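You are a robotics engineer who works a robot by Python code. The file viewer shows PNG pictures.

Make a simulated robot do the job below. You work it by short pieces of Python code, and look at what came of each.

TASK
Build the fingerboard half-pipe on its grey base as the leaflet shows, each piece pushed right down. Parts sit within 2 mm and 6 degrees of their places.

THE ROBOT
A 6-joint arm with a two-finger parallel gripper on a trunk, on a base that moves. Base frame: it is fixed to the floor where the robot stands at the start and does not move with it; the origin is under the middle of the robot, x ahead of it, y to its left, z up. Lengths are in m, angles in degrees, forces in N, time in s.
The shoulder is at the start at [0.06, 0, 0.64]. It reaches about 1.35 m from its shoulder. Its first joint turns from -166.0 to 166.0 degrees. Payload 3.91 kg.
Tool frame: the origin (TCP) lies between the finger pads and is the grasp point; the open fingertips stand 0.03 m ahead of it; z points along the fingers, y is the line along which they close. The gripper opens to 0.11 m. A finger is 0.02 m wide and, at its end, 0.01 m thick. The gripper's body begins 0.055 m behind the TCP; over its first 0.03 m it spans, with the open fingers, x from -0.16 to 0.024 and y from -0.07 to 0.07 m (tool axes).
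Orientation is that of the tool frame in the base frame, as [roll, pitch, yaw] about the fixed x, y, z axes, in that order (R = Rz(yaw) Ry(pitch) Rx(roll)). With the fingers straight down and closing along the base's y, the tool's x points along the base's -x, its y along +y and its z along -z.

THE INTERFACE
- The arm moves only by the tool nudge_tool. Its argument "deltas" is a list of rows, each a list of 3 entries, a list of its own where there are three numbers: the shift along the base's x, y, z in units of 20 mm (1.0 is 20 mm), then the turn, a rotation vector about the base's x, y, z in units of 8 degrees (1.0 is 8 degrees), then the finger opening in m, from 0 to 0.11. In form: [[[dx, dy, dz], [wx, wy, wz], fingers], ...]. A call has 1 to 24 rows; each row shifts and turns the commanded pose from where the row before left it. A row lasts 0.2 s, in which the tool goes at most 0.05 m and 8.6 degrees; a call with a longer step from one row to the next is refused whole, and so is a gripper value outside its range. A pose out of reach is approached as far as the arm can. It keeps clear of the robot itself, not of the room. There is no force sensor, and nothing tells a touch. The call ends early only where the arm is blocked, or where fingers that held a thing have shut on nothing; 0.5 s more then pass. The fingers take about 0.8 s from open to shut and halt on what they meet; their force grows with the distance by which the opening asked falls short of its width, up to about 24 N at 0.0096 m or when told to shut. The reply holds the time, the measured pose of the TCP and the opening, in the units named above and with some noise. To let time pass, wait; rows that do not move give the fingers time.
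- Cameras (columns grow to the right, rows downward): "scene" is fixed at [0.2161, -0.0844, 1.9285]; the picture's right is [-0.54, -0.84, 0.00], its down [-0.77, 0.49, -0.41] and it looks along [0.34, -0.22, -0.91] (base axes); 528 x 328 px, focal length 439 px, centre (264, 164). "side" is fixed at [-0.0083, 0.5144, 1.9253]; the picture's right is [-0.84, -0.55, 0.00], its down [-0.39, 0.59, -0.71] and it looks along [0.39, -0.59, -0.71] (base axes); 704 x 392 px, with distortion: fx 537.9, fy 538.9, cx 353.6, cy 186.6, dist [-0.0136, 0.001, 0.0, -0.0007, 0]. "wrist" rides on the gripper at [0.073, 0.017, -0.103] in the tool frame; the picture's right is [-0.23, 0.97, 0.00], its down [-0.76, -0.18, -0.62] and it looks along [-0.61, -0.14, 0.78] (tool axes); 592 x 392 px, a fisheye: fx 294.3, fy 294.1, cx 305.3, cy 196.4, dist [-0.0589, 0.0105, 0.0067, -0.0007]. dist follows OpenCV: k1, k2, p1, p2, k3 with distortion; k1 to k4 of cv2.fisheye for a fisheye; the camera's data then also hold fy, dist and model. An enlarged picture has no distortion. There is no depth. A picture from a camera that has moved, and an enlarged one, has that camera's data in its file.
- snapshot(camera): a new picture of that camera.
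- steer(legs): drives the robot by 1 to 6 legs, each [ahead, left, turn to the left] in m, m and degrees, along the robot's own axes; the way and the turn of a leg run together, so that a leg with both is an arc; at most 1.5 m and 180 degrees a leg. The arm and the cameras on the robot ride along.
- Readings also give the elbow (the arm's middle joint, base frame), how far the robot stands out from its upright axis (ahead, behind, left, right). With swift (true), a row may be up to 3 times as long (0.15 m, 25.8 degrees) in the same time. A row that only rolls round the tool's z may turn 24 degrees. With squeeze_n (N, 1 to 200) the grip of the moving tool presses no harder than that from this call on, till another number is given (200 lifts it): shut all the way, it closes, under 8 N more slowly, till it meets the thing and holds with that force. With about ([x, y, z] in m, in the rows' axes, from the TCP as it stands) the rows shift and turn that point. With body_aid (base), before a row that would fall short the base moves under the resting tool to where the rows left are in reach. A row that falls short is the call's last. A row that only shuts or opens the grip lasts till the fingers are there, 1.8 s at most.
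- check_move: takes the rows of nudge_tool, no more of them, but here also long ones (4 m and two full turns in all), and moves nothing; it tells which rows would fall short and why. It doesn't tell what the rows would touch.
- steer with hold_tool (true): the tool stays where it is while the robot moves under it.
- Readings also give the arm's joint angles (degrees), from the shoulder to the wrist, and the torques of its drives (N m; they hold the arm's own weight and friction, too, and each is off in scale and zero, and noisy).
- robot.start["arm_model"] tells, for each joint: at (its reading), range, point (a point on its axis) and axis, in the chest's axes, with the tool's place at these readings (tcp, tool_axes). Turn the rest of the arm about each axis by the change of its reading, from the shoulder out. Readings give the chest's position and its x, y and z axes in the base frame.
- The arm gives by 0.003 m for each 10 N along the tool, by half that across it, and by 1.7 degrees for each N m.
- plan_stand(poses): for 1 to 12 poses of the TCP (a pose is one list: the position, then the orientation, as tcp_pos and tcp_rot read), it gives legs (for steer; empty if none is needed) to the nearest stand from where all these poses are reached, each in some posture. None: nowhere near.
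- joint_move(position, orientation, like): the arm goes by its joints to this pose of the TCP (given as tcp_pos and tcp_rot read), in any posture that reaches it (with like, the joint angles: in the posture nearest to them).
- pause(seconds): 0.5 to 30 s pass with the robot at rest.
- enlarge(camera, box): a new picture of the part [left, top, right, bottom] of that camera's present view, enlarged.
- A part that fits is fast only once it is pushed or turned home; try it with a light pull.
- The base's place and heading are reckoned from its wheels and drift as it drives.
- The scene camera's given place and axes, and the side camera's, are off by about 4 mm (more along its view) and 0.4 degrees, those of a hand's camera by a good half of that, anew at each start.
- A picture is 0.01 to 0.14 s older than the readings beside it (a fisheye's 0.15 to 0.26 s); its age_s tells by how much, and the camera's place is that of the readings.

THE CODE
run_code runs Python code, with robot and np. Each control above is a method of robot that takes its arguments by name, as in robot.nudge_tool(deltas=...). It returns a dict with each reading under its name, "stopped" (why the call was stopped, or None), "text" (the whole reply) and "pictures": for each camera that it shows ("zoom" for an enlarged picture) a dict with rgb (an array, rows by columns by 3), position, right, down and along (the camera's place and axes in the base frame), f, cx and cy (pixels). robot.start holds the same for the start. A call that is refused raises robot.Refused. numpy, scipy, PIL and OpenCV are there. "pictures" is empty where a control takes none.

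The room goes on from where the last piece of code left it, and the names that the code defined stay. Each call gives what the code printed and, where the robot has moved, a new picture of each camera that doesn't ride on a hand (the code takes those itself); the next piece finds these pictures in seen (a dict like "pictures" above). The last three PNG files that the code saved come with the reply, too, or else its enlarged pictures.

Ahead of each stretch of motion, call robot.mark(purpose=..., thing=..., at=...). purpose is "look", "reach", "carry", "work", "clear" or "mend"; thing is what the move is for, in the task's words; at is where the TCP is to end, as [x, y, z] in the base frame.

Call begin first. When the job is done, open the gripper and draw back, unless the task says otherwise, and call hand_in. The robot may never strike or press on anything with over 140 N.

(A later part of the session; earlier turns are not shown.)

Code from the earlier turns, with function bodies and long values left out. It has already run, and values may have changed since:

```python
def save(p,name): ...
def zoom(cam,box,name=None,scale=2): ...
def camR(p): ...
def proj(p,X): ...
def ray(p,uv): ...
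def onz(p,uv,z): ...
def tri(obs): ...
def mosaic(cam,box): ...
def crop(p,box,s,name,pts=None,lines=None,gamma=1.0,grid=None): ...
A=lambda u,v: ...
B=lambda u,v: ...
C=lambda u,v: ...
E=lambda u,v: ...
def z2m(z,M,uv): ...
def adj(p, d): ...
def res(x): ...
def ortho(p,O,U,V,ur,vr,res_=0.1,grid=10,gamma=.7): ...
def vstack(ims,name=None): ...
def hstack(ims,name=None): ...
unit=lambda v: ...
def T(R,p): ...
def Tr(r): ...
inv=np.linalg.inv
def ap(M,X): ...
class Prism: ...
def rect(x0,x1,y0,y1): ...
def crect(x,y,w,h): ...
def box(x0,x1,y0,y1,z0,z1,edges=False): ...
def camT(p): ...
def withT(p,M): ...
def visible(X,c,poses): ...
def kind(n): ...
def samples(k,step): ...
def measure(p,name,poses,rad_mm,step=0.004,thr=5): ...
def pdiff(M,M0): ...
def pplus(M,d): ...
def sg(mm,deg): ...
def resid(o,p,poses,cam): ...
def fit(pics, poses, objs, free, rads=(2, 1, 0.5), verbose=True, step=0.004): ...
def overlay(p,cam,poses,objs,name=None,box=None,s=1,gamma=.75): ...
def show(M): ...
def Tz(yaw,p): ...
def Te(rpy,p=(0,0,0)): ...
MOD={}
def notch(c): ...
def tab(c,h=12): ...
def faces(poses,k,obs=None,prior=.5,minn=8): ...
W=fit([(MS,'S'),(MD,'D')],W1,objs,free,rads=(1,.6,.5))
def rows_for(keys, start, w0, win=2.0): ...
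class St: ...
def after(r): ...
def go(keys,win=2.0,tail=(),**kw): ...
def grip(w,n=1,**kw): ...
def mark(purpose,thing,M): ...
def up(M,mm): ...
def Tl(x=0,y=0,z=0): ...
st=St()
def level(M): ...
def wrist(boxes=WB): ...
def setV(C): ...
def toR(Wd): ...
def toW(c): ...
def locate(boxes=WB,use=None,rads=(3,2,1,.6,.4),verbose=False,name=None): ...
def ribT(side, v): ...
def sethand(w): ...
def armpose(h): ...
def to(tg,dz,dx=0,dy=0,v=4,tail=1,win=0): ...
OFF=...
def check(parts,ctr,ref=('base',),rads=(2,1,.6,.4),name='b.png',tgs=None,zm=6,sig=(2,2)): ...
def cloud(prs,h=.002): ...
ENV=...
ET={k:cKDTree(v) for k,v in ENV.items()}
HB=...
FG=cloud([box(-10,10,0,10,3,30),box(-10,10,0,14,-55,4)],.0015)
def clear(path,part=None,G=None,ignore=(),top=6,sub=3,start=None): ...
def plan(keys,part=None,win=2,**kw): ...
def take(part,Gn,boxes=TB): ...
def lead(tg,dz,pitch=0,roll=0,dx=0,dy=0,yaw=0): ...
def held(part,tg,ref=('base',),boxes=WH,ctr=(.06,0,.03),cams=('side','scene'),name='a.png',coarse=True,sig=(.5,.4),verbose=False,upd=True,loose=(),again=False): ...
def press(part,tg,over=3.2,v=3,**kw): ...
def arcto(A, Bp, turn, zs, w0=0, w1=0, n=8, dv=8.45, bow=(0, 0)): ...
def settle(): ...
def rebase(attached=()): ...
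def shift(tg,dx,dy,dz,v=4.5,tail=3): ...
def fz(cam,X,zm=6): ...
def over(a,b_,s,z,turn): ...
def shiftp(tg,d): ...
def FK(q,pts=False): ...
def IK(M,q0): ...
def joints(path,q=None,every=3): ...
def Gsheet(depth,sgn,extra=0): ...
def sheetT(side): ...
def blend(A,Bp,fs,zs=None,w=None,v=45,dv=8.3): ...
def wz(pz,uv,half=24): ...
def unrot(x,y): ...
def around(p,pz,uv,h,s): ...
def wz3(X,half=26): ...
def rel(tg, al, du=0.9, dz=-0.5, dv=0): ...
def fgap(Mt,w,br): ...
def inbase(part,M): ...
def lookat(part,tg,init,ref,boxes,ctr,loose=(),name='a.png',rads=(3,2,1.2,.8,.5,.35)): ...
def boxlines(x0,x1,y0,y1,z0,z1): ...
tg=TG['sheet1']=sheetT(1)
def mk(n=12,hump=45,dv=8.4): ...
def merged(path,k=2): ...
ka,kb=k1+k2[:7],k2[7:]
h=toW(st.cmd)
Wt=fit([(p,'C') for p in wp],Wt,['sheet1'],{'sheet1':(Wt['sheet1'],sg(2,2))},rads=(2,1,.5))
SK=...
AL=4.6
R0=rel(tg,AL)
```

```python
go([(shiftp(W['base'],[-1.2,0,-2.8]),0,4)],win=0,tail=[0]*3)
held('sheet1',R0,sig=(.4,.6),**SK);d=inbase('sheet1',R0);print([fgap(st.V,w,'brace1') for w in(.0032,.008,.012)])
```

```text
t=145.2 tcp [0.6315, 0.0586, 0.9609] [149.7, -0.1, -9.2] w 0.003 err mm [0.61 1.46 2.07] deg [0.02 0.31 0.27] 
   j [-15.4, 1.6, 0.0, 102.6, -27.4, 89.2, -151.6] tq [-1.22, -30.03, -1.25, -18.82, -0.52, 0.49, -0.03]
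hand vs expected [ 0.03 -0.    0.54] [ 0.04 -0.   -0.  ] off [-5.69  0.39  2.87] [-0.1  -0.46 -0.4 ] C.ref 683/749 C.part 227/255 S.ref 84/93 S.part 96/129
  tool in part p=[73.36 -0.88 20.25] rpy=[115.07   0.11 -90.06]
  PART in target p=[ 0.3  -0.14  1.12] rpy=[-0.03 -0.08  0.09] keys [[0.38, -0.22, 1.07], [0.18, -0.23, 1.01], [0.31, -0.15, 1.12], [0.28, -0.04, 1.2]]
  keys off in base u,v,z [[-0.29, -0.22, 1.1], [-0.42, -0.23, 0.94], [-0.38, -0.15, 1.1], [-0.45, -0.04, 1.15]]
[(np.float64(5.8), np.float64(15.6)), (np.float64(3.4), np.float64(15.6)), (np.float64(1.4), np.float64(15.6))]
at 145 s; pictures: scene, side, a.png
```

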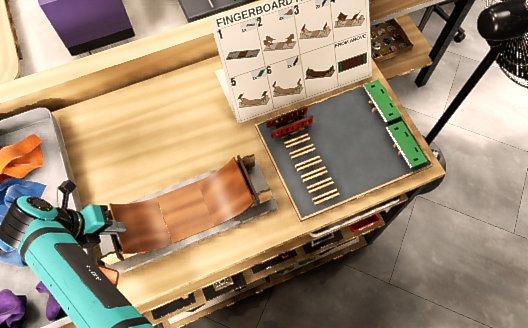

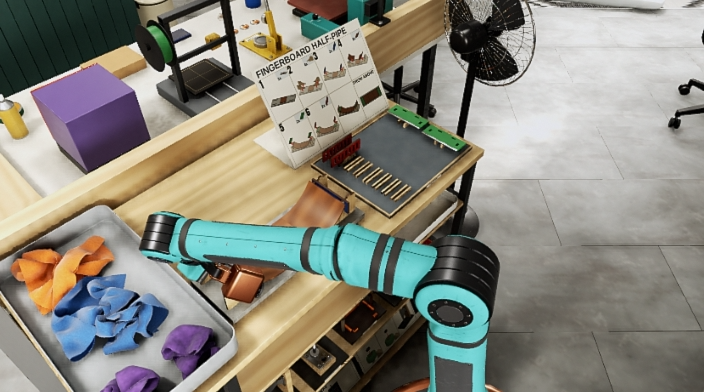

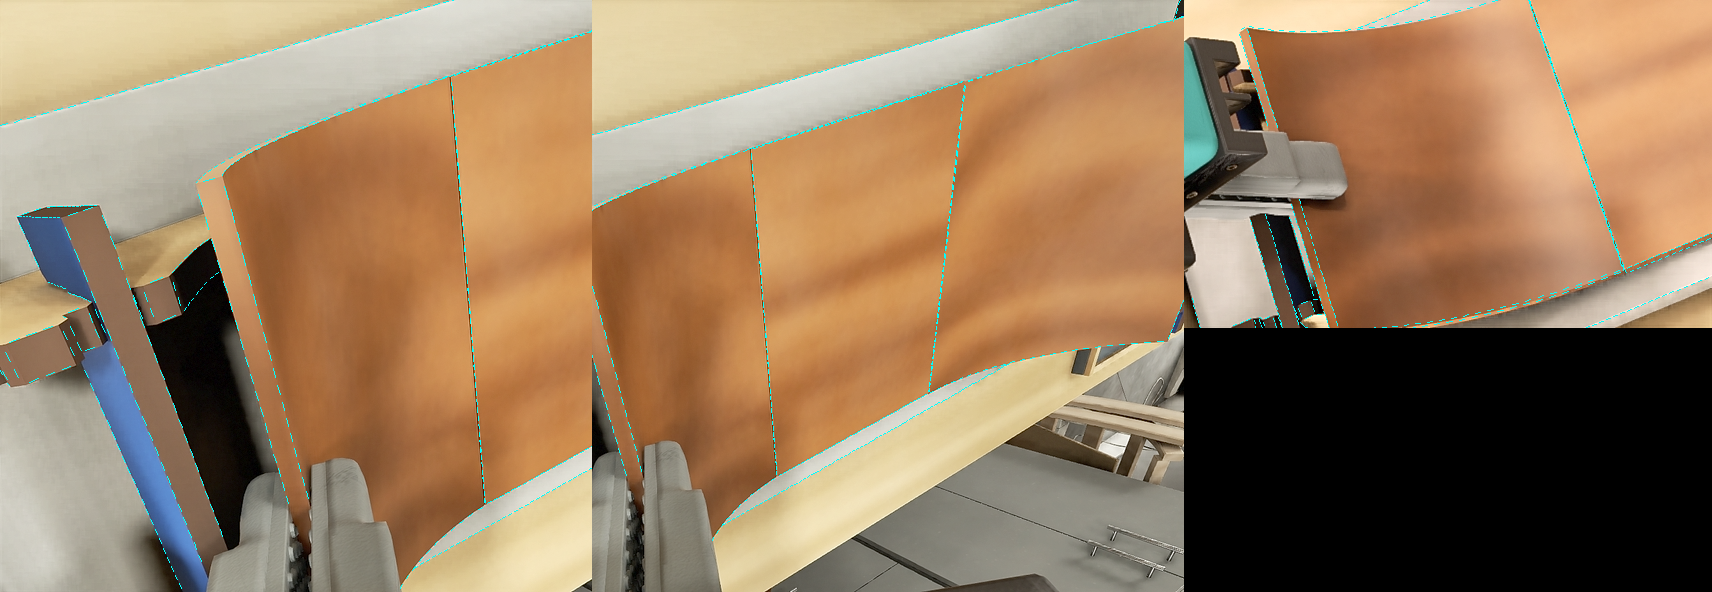

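```python
mark('clear','curved sheet 2',st.cmd@Tl(0,0,-30));grip(.012,n=2)
go([(st.cmd@Tl(0,.3,-3),.012,3),(st.cmd@Tl(0,.3,-24),.012,4.2)],win=0,tail=[.012]*3)
SK.pop('cams')
lookat('sheet1',tg,tg,loose=('rib1','rib2','brace1'),**SK);d=inbase('sheet1',tg)
```

```text
t=146.0 tcp [0.6317, 0.0586, 0.9605] [149.7, -0.1, -9.7] w 0.0121 err mm [0.81 1.46 1.67] deg [ 0.02  0.31 -0.23] 
   j [-15.3, 1.7, 0.0, 102.5, -27.3, 89.5, -151.3] tq [-0.67, -29.58, -1.35, -18.79, -0.66, 0.41, 0.02]
t=148.1 tcp [0.6336, 0.0706, 0.9832] [149.7, -0.2, -9.8] w 0.0121 err mm [0.91 1.76 3.49] deg [ 0.01  0.22 -0.33] 
   j [-16.2, 2.0, 0.0, 100.0, -27.1, 91.9, -151.5] tq [-1.38, -29.64, -1.59, -18.58, -0.68, 0.35, -0.03]
  base C n=135 in=132 med=0.06mm | C n=260 in=238 med=0.08mm | C n=79 in=79 med=0.03mm | D n=24 in=8 med=0.60mm | S n=55 in=53 med=0.10mm
  rib1 C n=23 in=23 med=0.05mm | C n=38 in=36 med=0.04mm | D n=12 in=12 med=0.03mm | S n=10 in=9 med=0.17mm
  brace1 C n=68 in=68 med=0.04mm | C n=68 in=67 med=0.04mm | S n=41 in=40 med=0.06mm
  sheet1 C n=117 in=110 med=0.05mm | C n=87 in=83 med=0.07mm | C n=83 in=76 med=0.04mm | D n=18 in=18 med=0.04mm | S n=100 in=99 med=0.08mm
  sheet2 C n=107 in=96 med=0.12mm
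  rib2 C n=14 in=13 med=0.02mm | D n=2 in=2 med=0.00mm | S n=7 in=6 med=0.05mm
sheet1 in its place p=[-0.05  0.51 -0.11] rpy=[-0.02  0.32 -0.01]
rib1 in its place p=[-0.36  0.49  0.41] rpy=[0.13 0.04 0.01]
rib2 in its place p=[-0.39 -0.21  0.2 ] rpy=[-0.14  0.11  0.14]
brace1 in its place p=[ 0.34  0.29 -0.26] rpy=[ 0.12 -0.12  0.07]
  keys off in base u,v,z [[-0.1, 0.53, 0.23], [-0.05, 0.53, 0.2], [-0.03, 0.51, -0.14], [0.26, 0.5, -0.37]]
at 148 s; pictures: scene, side, a.png
```

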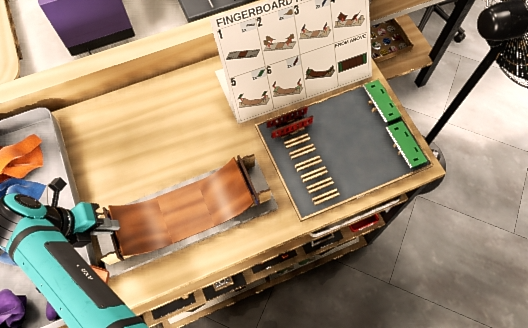

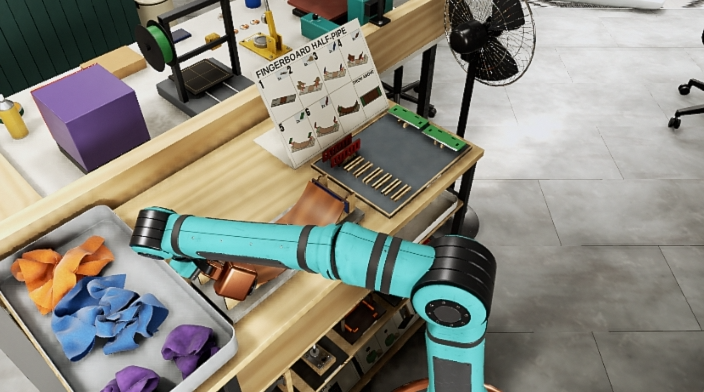

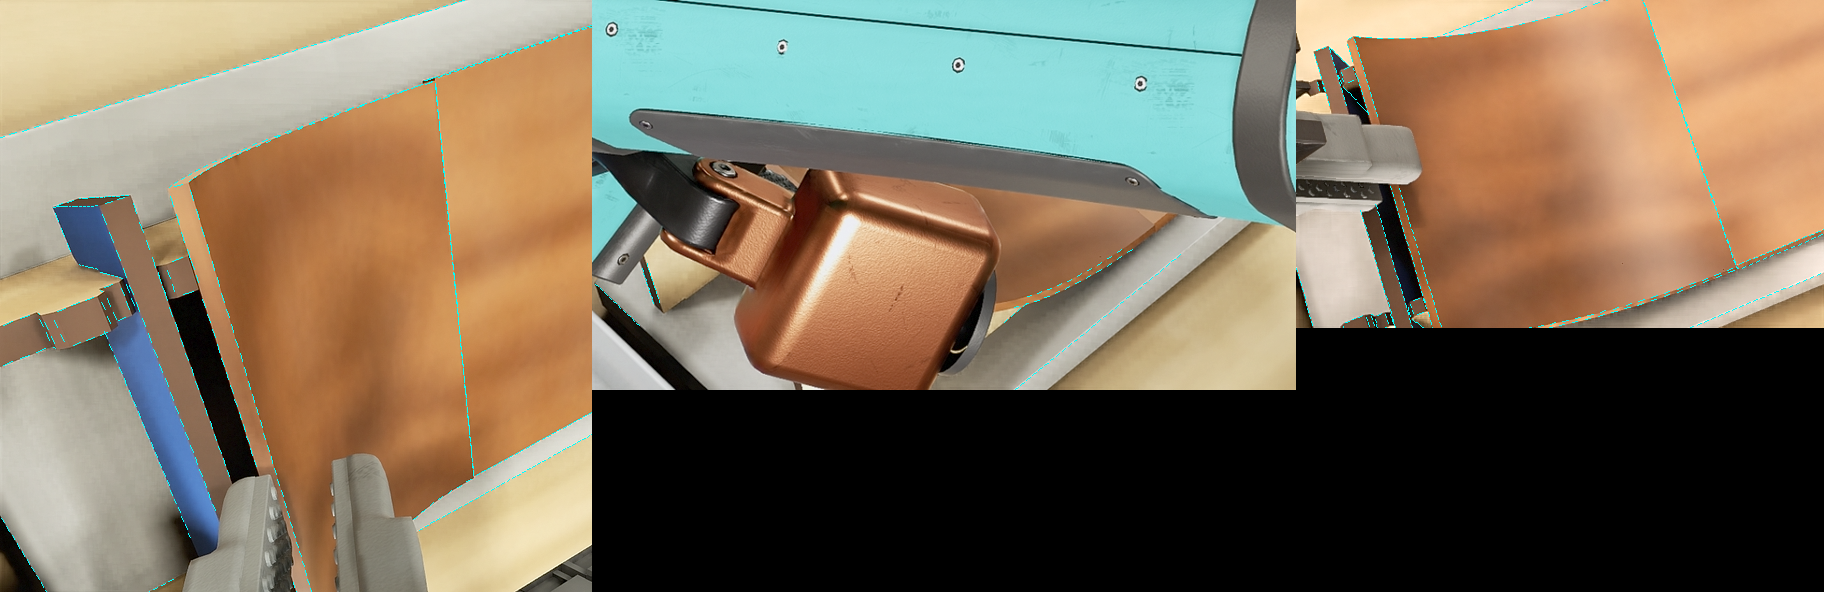

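```python
import inspect
ps=[fz('side',W['deck1'][:3,3]),fz('side',W['deck2'][:3,3]),fz('scene',W['deck1'][:3,3]),fz('scene',W['deck2'][:3,3])]
from PIL import Image
def big(p,s=1.3):
    im=Image.fromarray(p['rgb']);return im.resize((int(im.width*s),int(im.height*s)),Image.LANCZOS)
ims=[big(p) for p in ps]
cv=Image.new('RGB',(ims[0].width*2,ims[0].height+ims[2].height))
cv.paste(ims[0],(0,0));cv.paste(ims[1],(ims[0].width,0));cv.paste(ims[2],(0,ims[0].height));cv.paste(ims[3],(ims[0].width,ims[0].height));cv.save('a.png')
p=robot.snapshot(camera='side')['pictures']['side'];big(p,2.2).save('b.png')
print(MOD['deck'] if not isinstance(MOD['deck'],np.ndarray) else MOD['deck'].shape)
for k in W: print(k,show(W[k]))
print({k:np.round(np.r_[v[:3]*1000,np.degrees(v[3:])],2) for k,v in OFF.items()})
```

```text
[<Prism object at 0x7f52ac1a30b0>, <Prism object at 0x7f52ac2307c0>]
S p=[ 219.17  -88.67 1929.84] rpy=[-156.07   -0.04 -122.46]
D p=[  -3.3   514.13 1919.53] rpy=[-134.75   -0.26 -146.68]
base p=[ 609.88 -103.56  870.15] rpy=[-0.   -0.   80.86]
tray p=[ 552.9  -554.07  864.93] rpy=[ 0.    0.   80.69]
rib1 p=[693.2   96.51 870.56] rpy=[  0.14   0.04 -99.12]
rib2 p=[593.78 112.53 870.35] rpy=[ -0.14   0.11 -98.99]
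rib3 p=[ 626.08 -319.69  870.13] rpy=[ 0.27  0.01 80.89]
rib4 p=[ 526.93 -303.68  870.39] rpy=[ 0.13 -0.05 80.85]
brace1 p=[637.63  66.89 933.9 ] rpy=[ 0.12 -0.12 -9.07]
rail1 p=[ 693.07 -465.73  871.54] rpy=[-0.06  0.15 80.62]
deck1 p=[ 599.2  -722.41  875.6 ] rpy=[ 0.03  0.2  80.82]
sheet1 p=[627.64  10.07 892.11] rpy=[ -0.02 -29.68  80.85]
brace2 p=[ 582.49 -274.45  933.82] rpy=[-0.04  0.08 -9.15]
rail2 p=[ 659.52 -460.27  871.48] rpy=[-0.03  0.1  80.61]
deck2 p=[ 457.24 -690.96  875.76] rpy=[-0.01  0.23 80.71]
sheet2 p=[ 591.37 -217.21  891.91] rpy=[  0.07 -29.57 -99.09]
{'Rn': array([-4.35,  3.1 ,  4.9 , -0.1 ,  0.  , -0.33]), 'tray': array([-5.  ,  3.1 ,  4.6 , -0.12, -0.08, -0.3 ]), 'R': array([-4.5 ,  2.9 ,  4.9 , -0.15,  0.03, -0.29]), 'L': array([-3.  ,  2.7 ,  5.  , -0.15,  0.03, -0.29]), 'L80': array([-4.6 ,  0.6 ,  4.9 ,  0.2 ,  0.08, -0.3 ]), 'tray80': array([-5.8 ,  1.1 ,  4.5 ,  0.2 ,  0.05, -0.3 ]), 'R171': array([-4.2 ,  1.2 ,  3.8 ,  0.16, -0.05, -0.35]), 'L171': array([-3.6 ,  1.1 ,  3.9 ,  0.15,  0.04, -0.38]), 'Rsheet': array([-4.74,  1.04,  3.72,  0.25, -0.06, -0.34])}
at 148 s; pictures: a.png, b.png
```

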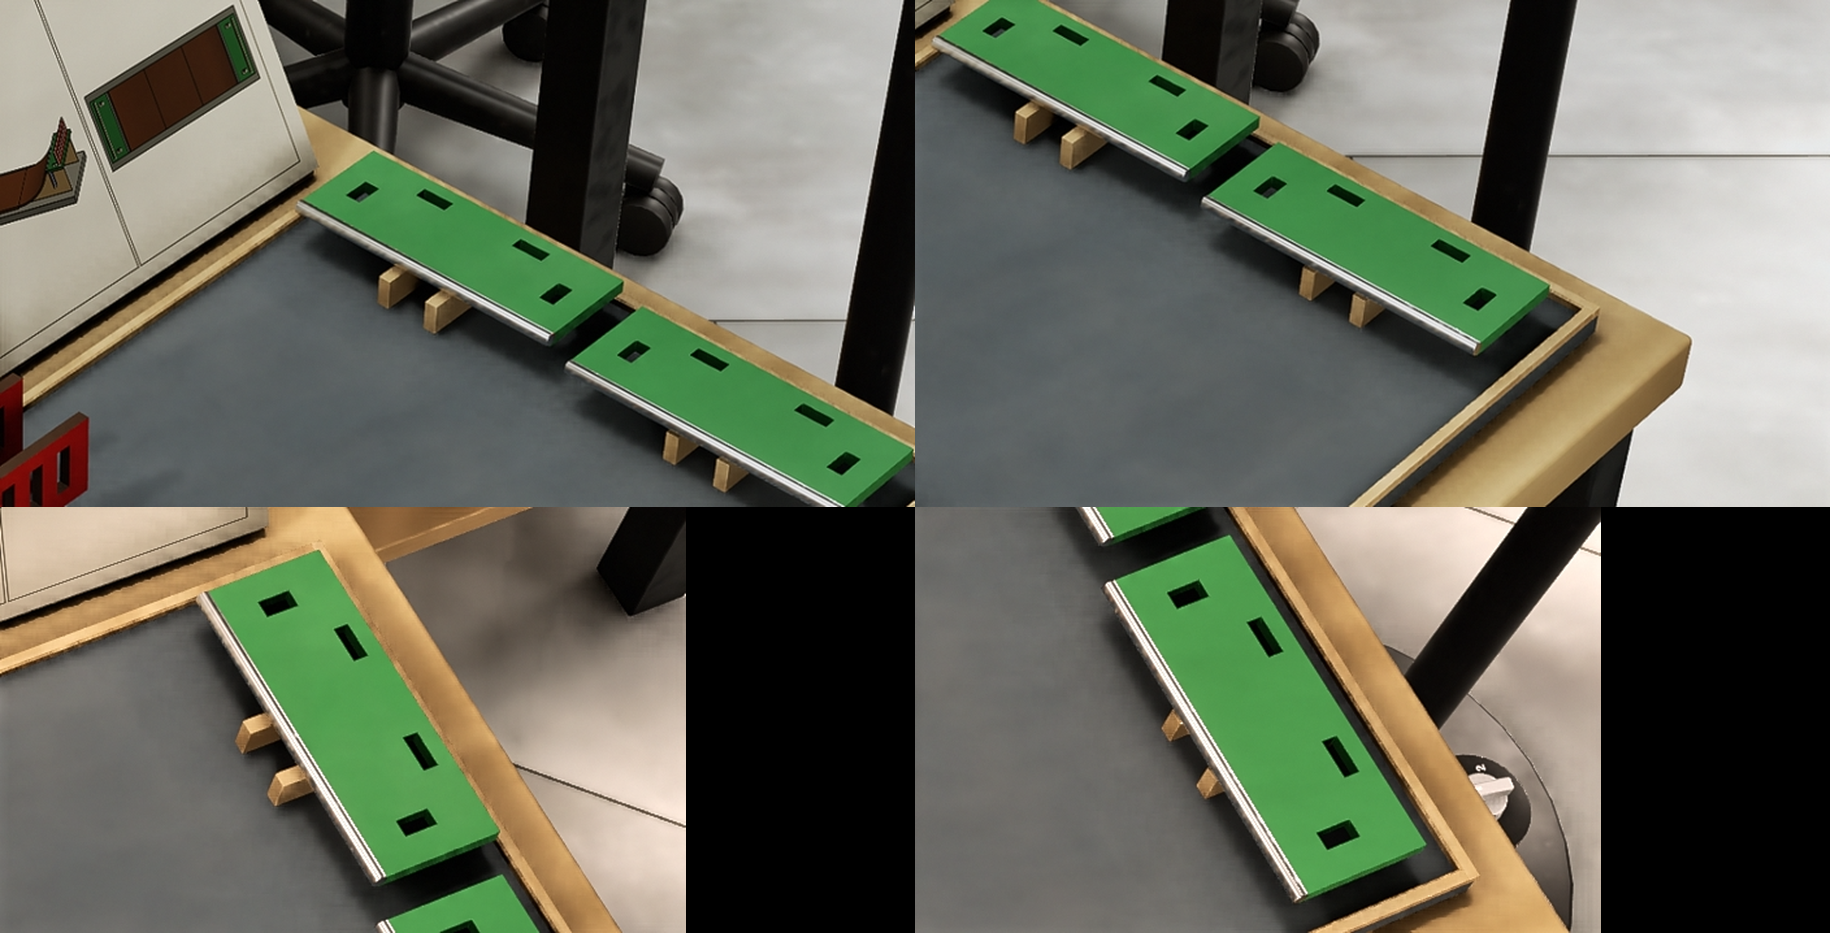

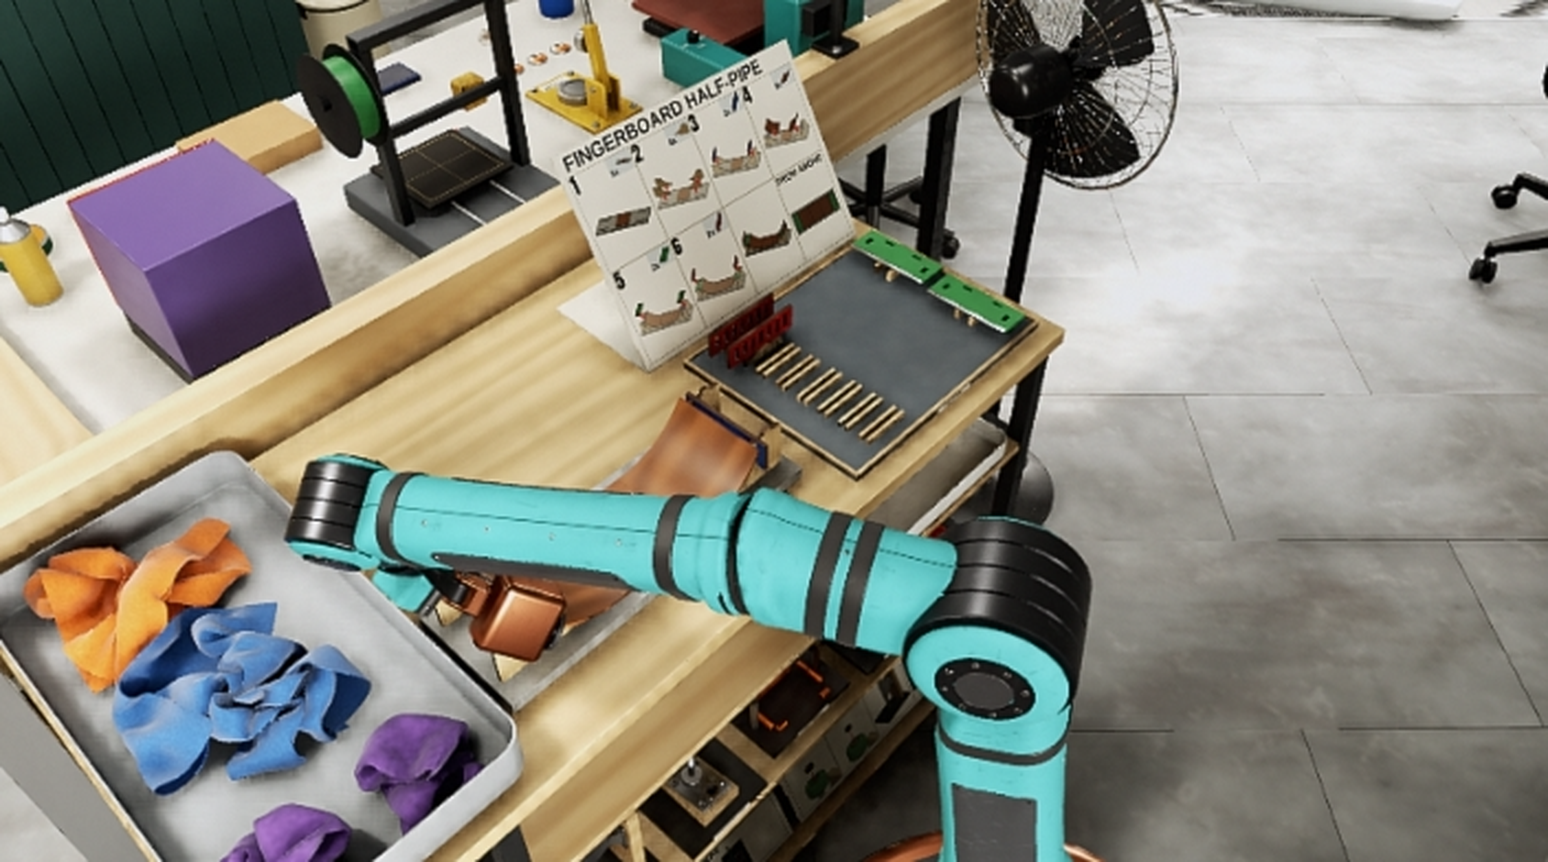

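```python
for k in ['deck','pads','hand','rail']:
    print(k)
    for pr in MOD[k]:
        print('  ',{a:(np.round(b*1000,1).tolist() if isinstance(b,np.ndarray) and b.size<60 and b.dtype.kind=='f' else (type(b).__name__, getattr(b,'shape',None) or (b if not isinstance(b,(list,)) else len(b)))) for a,b in vars(pr).items()})
p=robot.snapshot(camera='wrist')['pictures']['wrist'];big(p,2.2).save('a.png')
X=ap(W['deck2'],[.023,.065,.003]);X2=ap(W['deck2'],[.023,-.065,.003])
ims=[]
for c,k in(('side','D'),('scene','S')):
  for x in (X,X2):
    z=fz(c,x);u,v=proj(withT(z,W[k]),x)[0];im=Image.fromarray(z['rgb']).crop((int(u-40),int(v-40),int(u+40),int(v+40))).resize((480,480),Image.BICUBIC);ims.append(im)
cv=Image.new('RGB',(1920,480))
for i,im in enumerate(ims):cv.paste(im,(480*i,0))
cv.save('b.png')
print(FG.min(0),FG.max(0),ENV.keys(),HB.keys())
```

```text
deck
   {'loops': ('list', 5), 'ax': ('tuple', (0, 1, 2)), 'lo': ('float', 0.0), 'hi': ('float', 0.006), 'A': [[-25.0, -65.0], [23.0, -65.0], [23.0, 65.0], [-25.0, 65.0], [-6.4, 46.6], [6.4, 46.6], [6.4, 53.4], [-6.4, 53.4], [-6.4, -53.4], [6.4, -53.4], [6.4, -46.6], [-6.4, -46.6], [-18.8, 17.6], [-13.2, 17.6], [-13.2, 32.4], [-18.8, 32.4], [-18.8, -32.4], [-13.2, -32.4], [-13.2, -17.6], [-18.8, -17.6]], 'B': [[23.0, -65.0], [23.0, 65.0], [-25.0, 65.0], [-25.0, -65.0], [6.4, 46.6], [6.4, 53.4], [-6.4, 53.4], [-6.4, 46.6], [6.4, -53.4], [6.4, -46.6], [-6.4, -46.6], [-6.4, -53.4], [-13.2, 17.6], [-13.2, 32.4], [-18.8, 32.4], [-18.8, 17.6], [-13.2, -32.4], [-13.2, -17.6], [-18.8, -17.6], [-18.8, -32.4]], 'E': ('ndarray', (56, 2, 3))}
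   {'loops': ('list', 1), 'ax': ('tuple', (0, 1, 2)), 'lo': ('float', 0.0), 'hi': ('float', 0.0065), 'A': [[20.0, -65.0], [26.0, -65.0], [26.0, 65.0], [20.0, 65.0]], 'B': [[26.0, -65.0], [26.0, 65.0], [20.0, 65.0], [20.0, -65.0]], 'E': []}
pads
   {'loops': ('list', 1), 'ax': ('tuple', (0, 2, 1)), 'lo': ('float', 0.055200000000000006), 'hi': ('float', 0.0582), 'A': [[-10.0, -40.0], [10.0, -40.0], [10.0, 30.0], [-10.0, 30.0]], 'B': [[10.0, -40.0], [10.0, 30.0], [-10.0, 30.0], [-10.0, -40.0]], 'E': [[[10.0, 55.2, -40.0], [10.0, 55.2, 30.0]], [[10.0, 55.2, 30.0], [-10.0, 55.2, 30.0]], [[-10.0, 55.2, 30.0], [-10.0, 55.2, -40.0]]]}
   {'loops': ('list', 1), 'ax': ('tuple', (0, 2, 1)), 'lo': ('float', -0.0582), 'hi': ('float', -0.055200000000000006), 'A': [[-10.0, -40.0], [10.0, -40.0], [10.0, 30.0], [-10.0, 30.0]], 'B': [[10.0, -40.0], [10.0, 30.0], [-10.0, 30.0], [-10.0, -40.0]], 'E': [[[10.0, -55.2, -40.0], [10.0, -55.2, 30.0]], [[10.0, -55.2, 30.0], [-10.0, -55.2, 30.0]], [[-10.0, -55.2, 30.0], [-10.0, -55.2, -40.0]]]}
   {'loops': ('list', 1), 'ax': ('tuple', (0, 1, 2)), 'lo': ('float', -0.15), 'hi': ('float', -0.0535), 'A': [[-26.0, -57.0], [25.5, -57.0], [25.5, 57.0], [-26.0, 57.0]], 'B': [[25.5, -57.0], [25.5, 57.0], [-26.0, 57.0], [-26.0, -57.0]], 'E': []}
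hand
   {'loops': ('list', 1), 'ax': ('tuple', (0, 1, 2)), 'lo': ('float', -0.11), 'hi': ('float', -0.056), 'A': [[-56.0, -24.0], [-20.0, -24.0], [-20.0, 24.0], [-56.0, 24.0]], 'B': [[-20.0, -24.0], [-20.0, 24.0], [-56.0, 24.0], [-56.0, -24.0]], 'E': []}
   {'loops': ('list', 1), 'ax': ('tuple', (0, 1, 2)), 'lo': ('float', -0.003), 'hi': ('float', 0.031), 'A': [[-10.5, 6.0], [10.5, 6.0], [10.5, 16.6], [-10.5, 16.6]], 'B': [[10.5, 6.0], [10.5, 16.6], [-10.5, 16.6], [-10.5, 6.0]], 'E': []}
   {'loops': ('list', 1), 'ax': ('tuple', (0, 1, 2)), 'lo': ('float', -0.003), 'hi': ('float', 0.031), 'A': [[-10.5, -16.6], [10.5, -16.6], [10.5, -6.0], [-10.5, -6.0]], 'B': [[10.5, -16.6], [10.5, -6.0], [-10.5, -6.0], [-10.5, -16.6]], 'E': []}
   {'loops': ('list', 1), 'ax': ('tuple', (0, 1, 2)), 'lo': ('float', -0.056), 'hi': ('float', 0.005), 'A': [[-11.0, 6.0], [11.0, 6.0], [11.0, 21.0], [-11.0, 21.0]], 'B': [[11.0, 6.0], [11.0, 21.0], [-11.0, 21.0], [-11.0, 6.0]], 'E': []}
   {'loops': ('list', 1), 'ax': ('tuple', (0, 1, 2)), 'lo': ('float', -0.056), 'hi': ('float', 0.005), 'A': [[-11.0, -21.0], [11.0, -21.0], [11.0, -6.0], [-11.0, -6.0]], 'B': [[11.0, -21.0], [11.0, -6.0], [-11.0, -6.0], [-11.0, -21.0]], 'E': []}
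   {'loops': ('list', 1), 'ax': ('tuple', (0, 1, 2)), 'lo': ('float', -0.06), 'hi': ('float', -0.044), 'A': [[-15.0, 6.0], [15.0, 6.0], [15.0, 23.0], [-15.0, 23.0]], 'B': [[15.0, 6.0], [15.0, 23.0], [-15.0, 23.0], [-15.0, 6.0]], 'E': []}
   {'loops': ('list', 1), 'ax': ('tuple', (0, 1, 2)), 'lo': ('float', -0.06), 'hi': ('float', -0.044), 'A': [[-15.0, -23.0], [15.0, -23.0], [15.0, -6.0], [-15.0, -6.0]], 'B': [[15.0, -23.0], [15.0, -6.0], [-15.0, -6.0], [-15.0, -23.0]], 'E': []}
   {'loops': ('list', 1), 'ax': ('tuple', (0, 1, 2)), 'lo': ('float', -0.15), 'hi': ('float', -0.0535), 'A': [[-26.0, -57.0], [25.5, -57.0], [25.5, 57.0], [-26.0, 57.0]], 'B': [[25.5, -57.0], [25.5, 57.0], [-26.0, 57.0], [-26.0, -57.0]], 'E': []}
   {'loops': ('list', 1), 'ax': ('tuple', (0, 1, 2)), 'lo': ('float', -0.135), 'hi': ('float', -0.062), 'A': [[-162.0, -40.0], [-100.0, -40.0], [-100.0, 50.0], [-162.0, 50.0]], 'B': [[-100.0, -40.0], [-100.0, 50.0], [-162.0, 50.0], [-162.0, -40.0]], 'E': []}
   {'loops': ('list', 1), 'ax': ('tuple', (0, 1, 2)), 'lo': ('float', -0.15), 'hi': ('float', -0.115), 'A': [[-110.0, -20.0], [0.0, -20.0], [0.0, 20.0], [-110.0, 20.0]], 'B': [[0.0, -20.0], [0.0, 20.0], [-110.0, 20.0], [-110.0, -20.0]], 'E': []}
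   {'loops': ('list', 1), 'ax': ('tuple', (0, 1, 2)), 'lo': ('float', -0.26), 'hi': ('float', -0.135), 'A': [[-48.0, -50.0], [48.0, -50.0], [48.0, 50.0], [-48.0, 50.0]], 'B': [[48.0, -50.0], [48.0, 50.0], [-48.0, 50.0], [-48.0, -50.0]], 'E': []}
   {'loops': ('list', 1), 'ax': ('tuple', (0, 1, 2)), 'lo': ('float', -0.135), 'hi': ('float', -0.09), 'A': [[50.0, -10.0], [105.0, -10.0], [105.0, 45.0], [50.0, 45.0]], 'B': [[105.0, -10.0], [105.0, 45.0], [50.0, 45.0], [50.0, -10.0]], 'E': [], 'cam': ('bool', True)}
rail
   {'loops': ('list', 8), 'ax': ('tuple', (0, 2, 1)), 'lo': ('float', -0.0025), 'hi': ('float', 0.0025), 'A': ('ndarray', (44, 2)), 'B': ('ndarray', (44, 2)), 'E': ('ndarray', (132, 2, 3))}
[-0.01   0.    -0.055] [0.01  0.014 0.03 ] dict_keys(['table', 'bin', 'leaflet']) dict_keys(['body', 'gadget', 'cam', 'wrist'])
at 148 s; pictures: a.png, b.png
```

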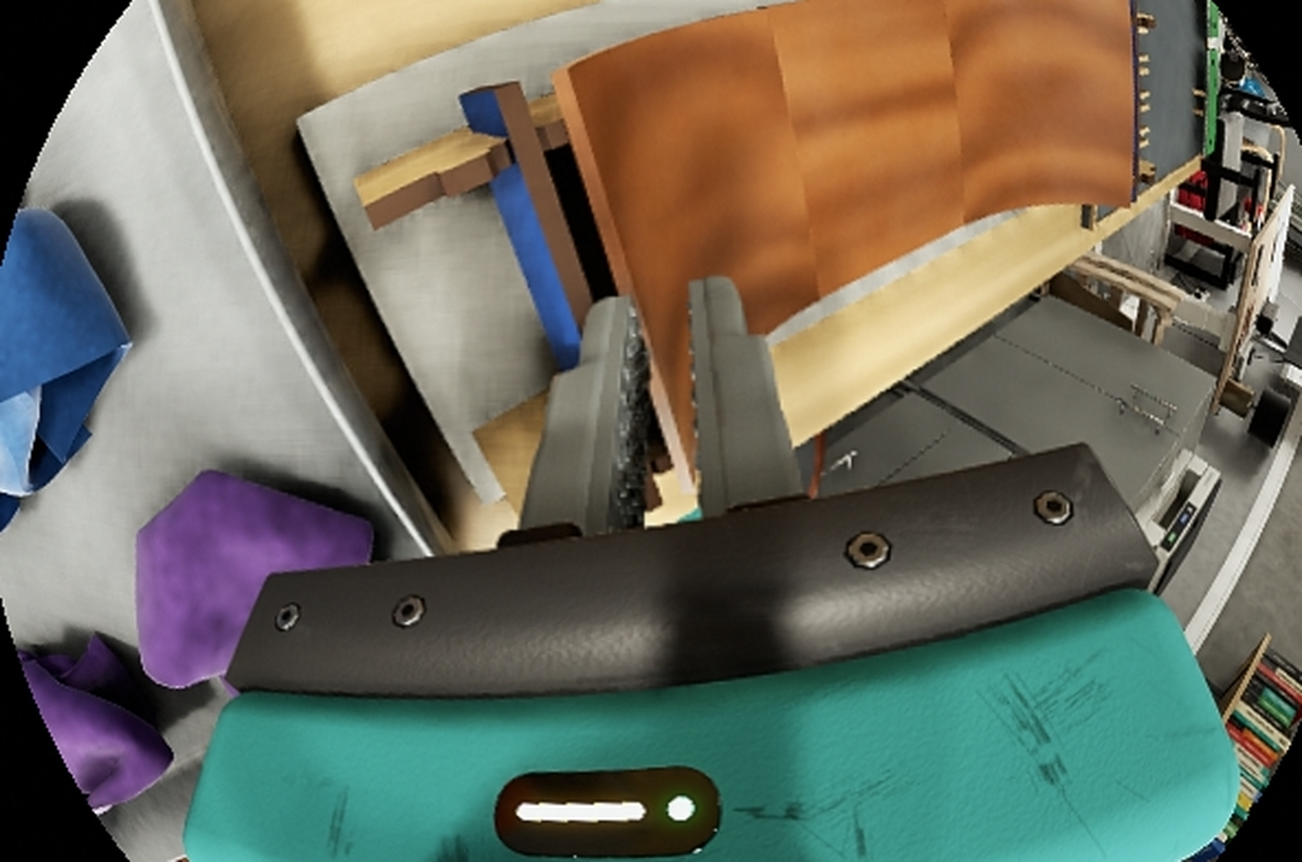

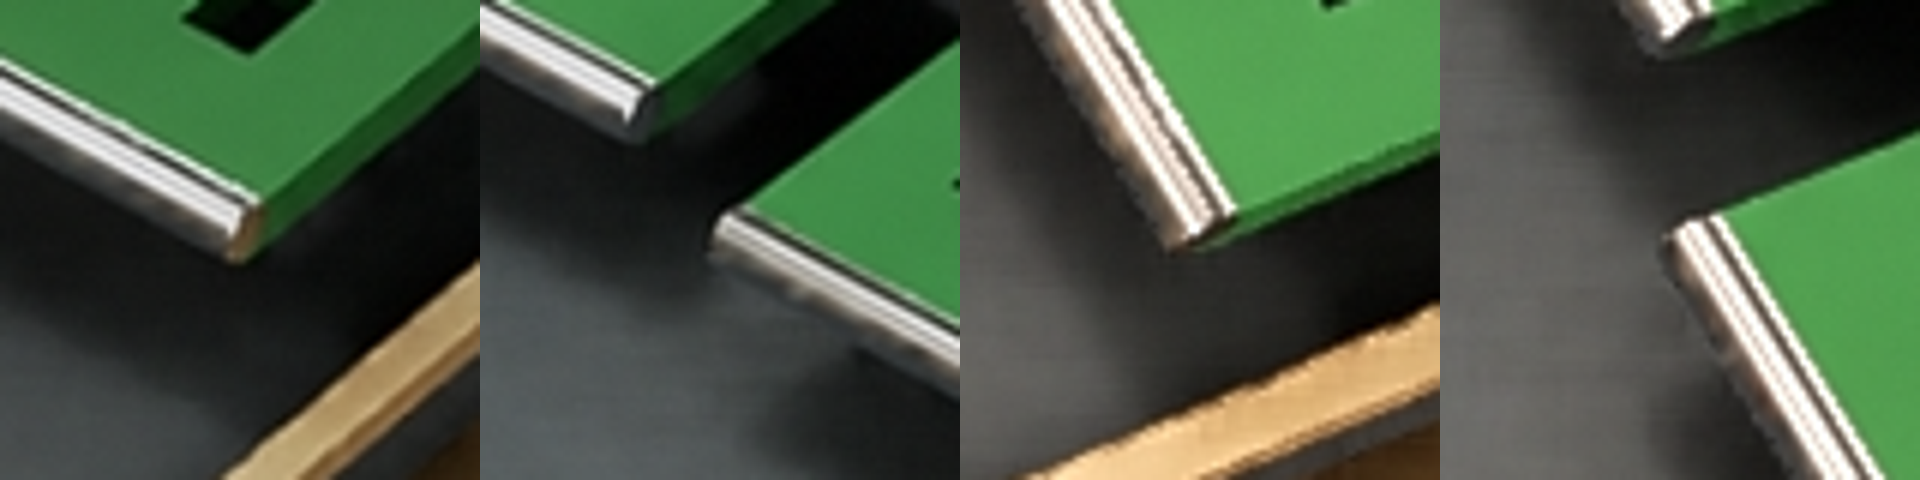

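```python
G_dk=Te([180,0,-90],[.0005,.006,.0307])
OFF['L351t']=st.off.copy()
offT=np.r_[np.array([-6.4,2.6,4.2])/1000,np.radians([-.1,0,-.33])]
gw=level(W['deck1'])@G_dk
hov=pplus(up(gw,18),offT)
A=st.cmd@Tl(0,6,-26)
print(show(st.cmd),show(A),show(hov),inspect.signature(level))
d=pdiff(hov,A)
def kp(fp,fr,z):
    M=pplus(A,np.r_[d[:3]*fp,d[3:]*fr]);M[2,3]=z;return M
keys=[(A,.012,16),(kp(.12,.2,1.022),.02,40,8),(kp(.55,.85,1.022),.05,46,8),(kp(.85,1,.985),.066,46,8),(up(hov,22),.066,35),(hov,.066,14)]
rows,path=rows_for(keys,st.cmd,st.w,2)
clear(path);joints(path)
print(robot.check_move(deltas=merged(path))['text'])
```

```text
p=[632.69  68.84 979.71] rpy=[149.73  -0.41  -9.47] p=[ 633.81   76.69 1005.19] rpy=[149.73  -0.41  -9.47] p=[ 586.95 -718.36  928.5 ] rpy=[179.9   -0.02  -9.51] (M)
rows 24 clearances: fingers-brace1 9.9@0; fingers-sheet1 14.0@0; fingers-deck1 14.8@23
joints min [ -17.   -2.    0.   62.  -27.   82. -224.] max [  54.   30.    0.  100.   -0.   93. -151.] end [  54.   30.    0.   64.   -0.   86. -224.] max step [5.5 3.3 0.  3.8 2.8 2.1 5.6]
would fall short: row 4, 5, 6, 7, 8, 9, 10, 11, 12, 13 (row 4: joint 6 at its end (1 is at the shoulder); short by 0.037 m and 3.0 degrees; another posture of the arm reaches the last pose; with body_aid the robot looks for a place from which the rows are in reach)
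at 148 s; pictures: scene, side
```

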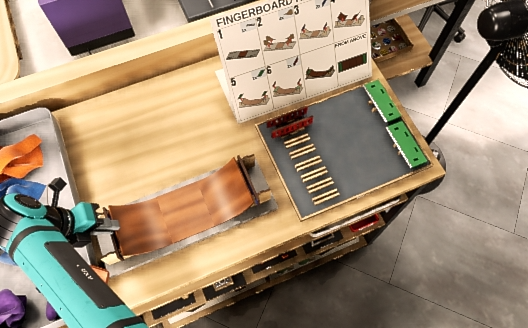

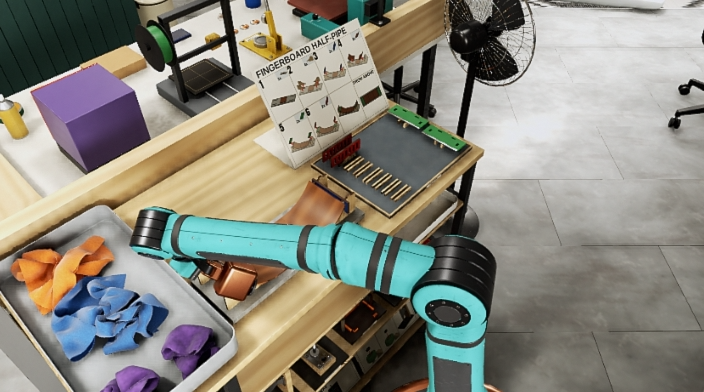

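```python
G_dk=Te([180,0,90],[.0005,-.006,.0307])
offT=np.r_[np.array([-5.8,1.8,3.8])/1000,np.radians([.15,0,-.33])]
for n in ('deck1','deck2'):
    gw=level(W[n])@G_dk;print(n,show(gw));clear([(gw,.066)],start=up(gw,40))
L_=ap(inv(level(W['deck1'])@G_dk)@W['base'],ET['leaflet'].data)
from scipy.spatial import cKDTree
for k,v in HB.items():print(k,cKDTree(L_).query(v)[0].min())
gw=level(W['deck2'])@G_dk;hov=pplus(up(gw,18),offT)
A=st.cmd@Tl(0,6,-26)
keys=[(A,.012,16)]+arcto(A,up(hov,20),-180,[(0,0),(.15,-.3),(.6,-.25),(.85,.45),(1,1)],.012,.066)+[(hov,.066,14)]
rows,path=rows_for(keys,st.cmd,st.w,2)
clear(path);joints(path)
print(robot.check_move(deltas=merged(path))['text'])
for M,w in path[::2]:print(show(M),round(w,3))
```

```text
deck1 p=[ 605.2  -722.87  906.3 ] rpy=[180.     0.   170.82]
rows 1 clearances: gadget-leaflet 0.9@0; fingers-deck1 7.5@0; fingers-tray 11.4@0; fingers-table 20.2@0
deck2 p=[ 463.24 -691.43  906.46] rpy=[180.     0.   170.71]
rows 1 clearances: fingers-deck2 7.5@0; fingers-tray 11.5@0; fingers-table 20.3@0
body 0.0898513684627972
gadget 0.0008978614451839796
cam 0.19878605484947556
wrist 0.13004305160805232
rows 27 clearances: fingers-brace1 9.9@0; fingers-sheet1 14.0@0; fingers-deck2 14.5@26
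joints min [ -17.    2.    0.   78.  -27.   80. -152.] max [ 60.  20.   0. 100.   0. 107. -50.] end [ 60.  20.   0.  80.   0.  80. -50.] max step [4.1 1.4 0.  1.6 2.4 3.5 5. ]
every row is in reach
p=[632.86  70.05 983.63] rpy=[149.73  -0.41  -9.47] 0.012
p=[ 630.19   60.72 1005.42] rpy=[149.14  -0.56 -13.06] 0.013
p=[ 615.23   -4.05 1016.77] rpy=[146.79  -1.62 -28.38] 0.018
p=[ 599.08  -74.21 1020.7 ] rpy=[145.03  -4.05 -44.73] 0.023
p=[ 582.93 -144.37 1021.38] rpy=[144.55  -7.4  -61.03] 0.028
p=[ 566.79 -214.53 1020.81] rpy=[145.72 -11.15 -77.46] 0.033
p=[ 550.64 -284.69 1020.17] rpy=[148.75 -14.59 -94.22] 0.037
p=[ 534.49 -354.85 1017.72] rpy=[ 153.55  -16.96 -111.4 ] 0.042
p=[ 518.35 -425.01 1010.48] rpy=[ 159.59  -17.58 -128.87] 0.047
p=[ 502.2  -495.16  996.01] rpy=[ 166.16  -15.99 -146.17] 0.052
p=[ 486.05 -565.32  980.63] rpy=[ 172.33  -12.   -162.75] 0.057
p=[ 469.91 -635.48  963.01] rpy=[ 177.25   -5.84 -178.26] 0.062
p=[ 458.14 -686.6   941.59] rpy=[179.74  -0.36 171.01] 0.066
p=[ 457.44 -689.63  928.26] rpy=[179.85  -0.02 170.38] 0.066
at 148 s; pictures: scene, side
```

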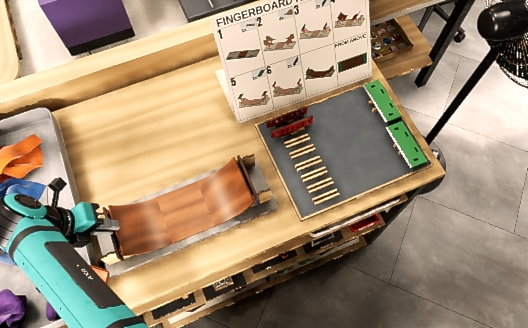

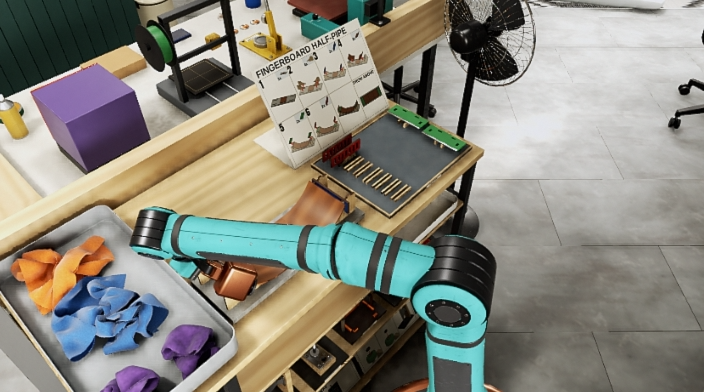

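```python
B=up(hov,20)
keys=[(A,.012,18)]
for f in np.linspace(0,1,9)[1:]:
    p=A[:3,3]*(1-f)+B[:3,3]*f;p[2]=np.interp(f,[0,.15,.6,.85,1],[A[2,3],1.02,1.015,.98,B[2,3]])
    keys.append((Te([np.interp(f,[0,.85],[149.7,179.85]),-.4*(1-f),-9.47+f*(-189.62+9.47)],p),.012+.054*f,46,8.5))
keys.append((hov,.066,14))
rows,path=rows_for(keys,st.cmd,st.w,2)
clear(path);joints(path)
t=robot.check_move(deltas=merged(path))['text'];print(t)
if 'every row' in t:
    st.off=offT.copy();mark('reach','green deck',toR(gw));go(keys,tail=[.066]*3)
    DB=[[200,0,420,190],[150,0,470,240]]
    locate(DB,use=['deck2','deck1'],rads=(4,3,2,1,.6,.4),name='a.png')
    print(show(inv(W['deck2'])@st.V),st.width)
    big(robot.snapshot(camera='wrist')['pictures']['wrist'],2.2).save('b.png')
```

```text
rows 27 clearances: fingers-brace1 10.0@0; fingers-sheet1 14.1@0; fingers-deck2 14.5@26
joints min [ -16.   -0.    0.   79.  -27.   80. -152.] max [ 60.  20.   0. 100.   0.  98. -50.] end [ 60.  20.   0.  80.   0.  80. -50.] max step [4.5 2.5 0.  2.4 2.3 1.9 6.3]
every row is in reach
t=152.3 tcp [0.5348, -0.3555, 1.0137] [169.5, -0.3, -111.2] w 0.0423 err mm [0.7  1.07 0.  ] deg [0.18 0.21 0.12] 
   j [35.8, 2.9, 0.0, 93.0, -2.9, 94.0, -104.6] tq [-1.78, -31.87, -1.27, -18.6, 0.35, 0.34, 0.09]
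t=155.4 tcp [0.4567, -0.688, 0.9303] [179.9, 0.1, 170.4] w 0.0639 err mm [-0.74  1.63  2.04] deg [-0.07 -0.11  0.01] 
   j [60.1, 19.7, 0.0, 79.7, 0.2, 80.4, -50.6] tq [-1.53, -51.25, -1.39, -18.99, 0.33, -0.25, 0.02]
hand p=[ 462.63 -692.05  924.38] rpy=[179.95  -0.05 170.61] vs expected [-0.61 -0.62 -0.08] [ 0.06  0.04 -0.11] n 202 in 174 off [-5.19  2.42  3.88] [ 0.09 -0.04 -0.22]
p=[-0.41 -5.51 48.62] rpy=[179.72  -0.07  89.89] 0.0639
at 155 s; pictures: scene, side, a.png, b.png
```

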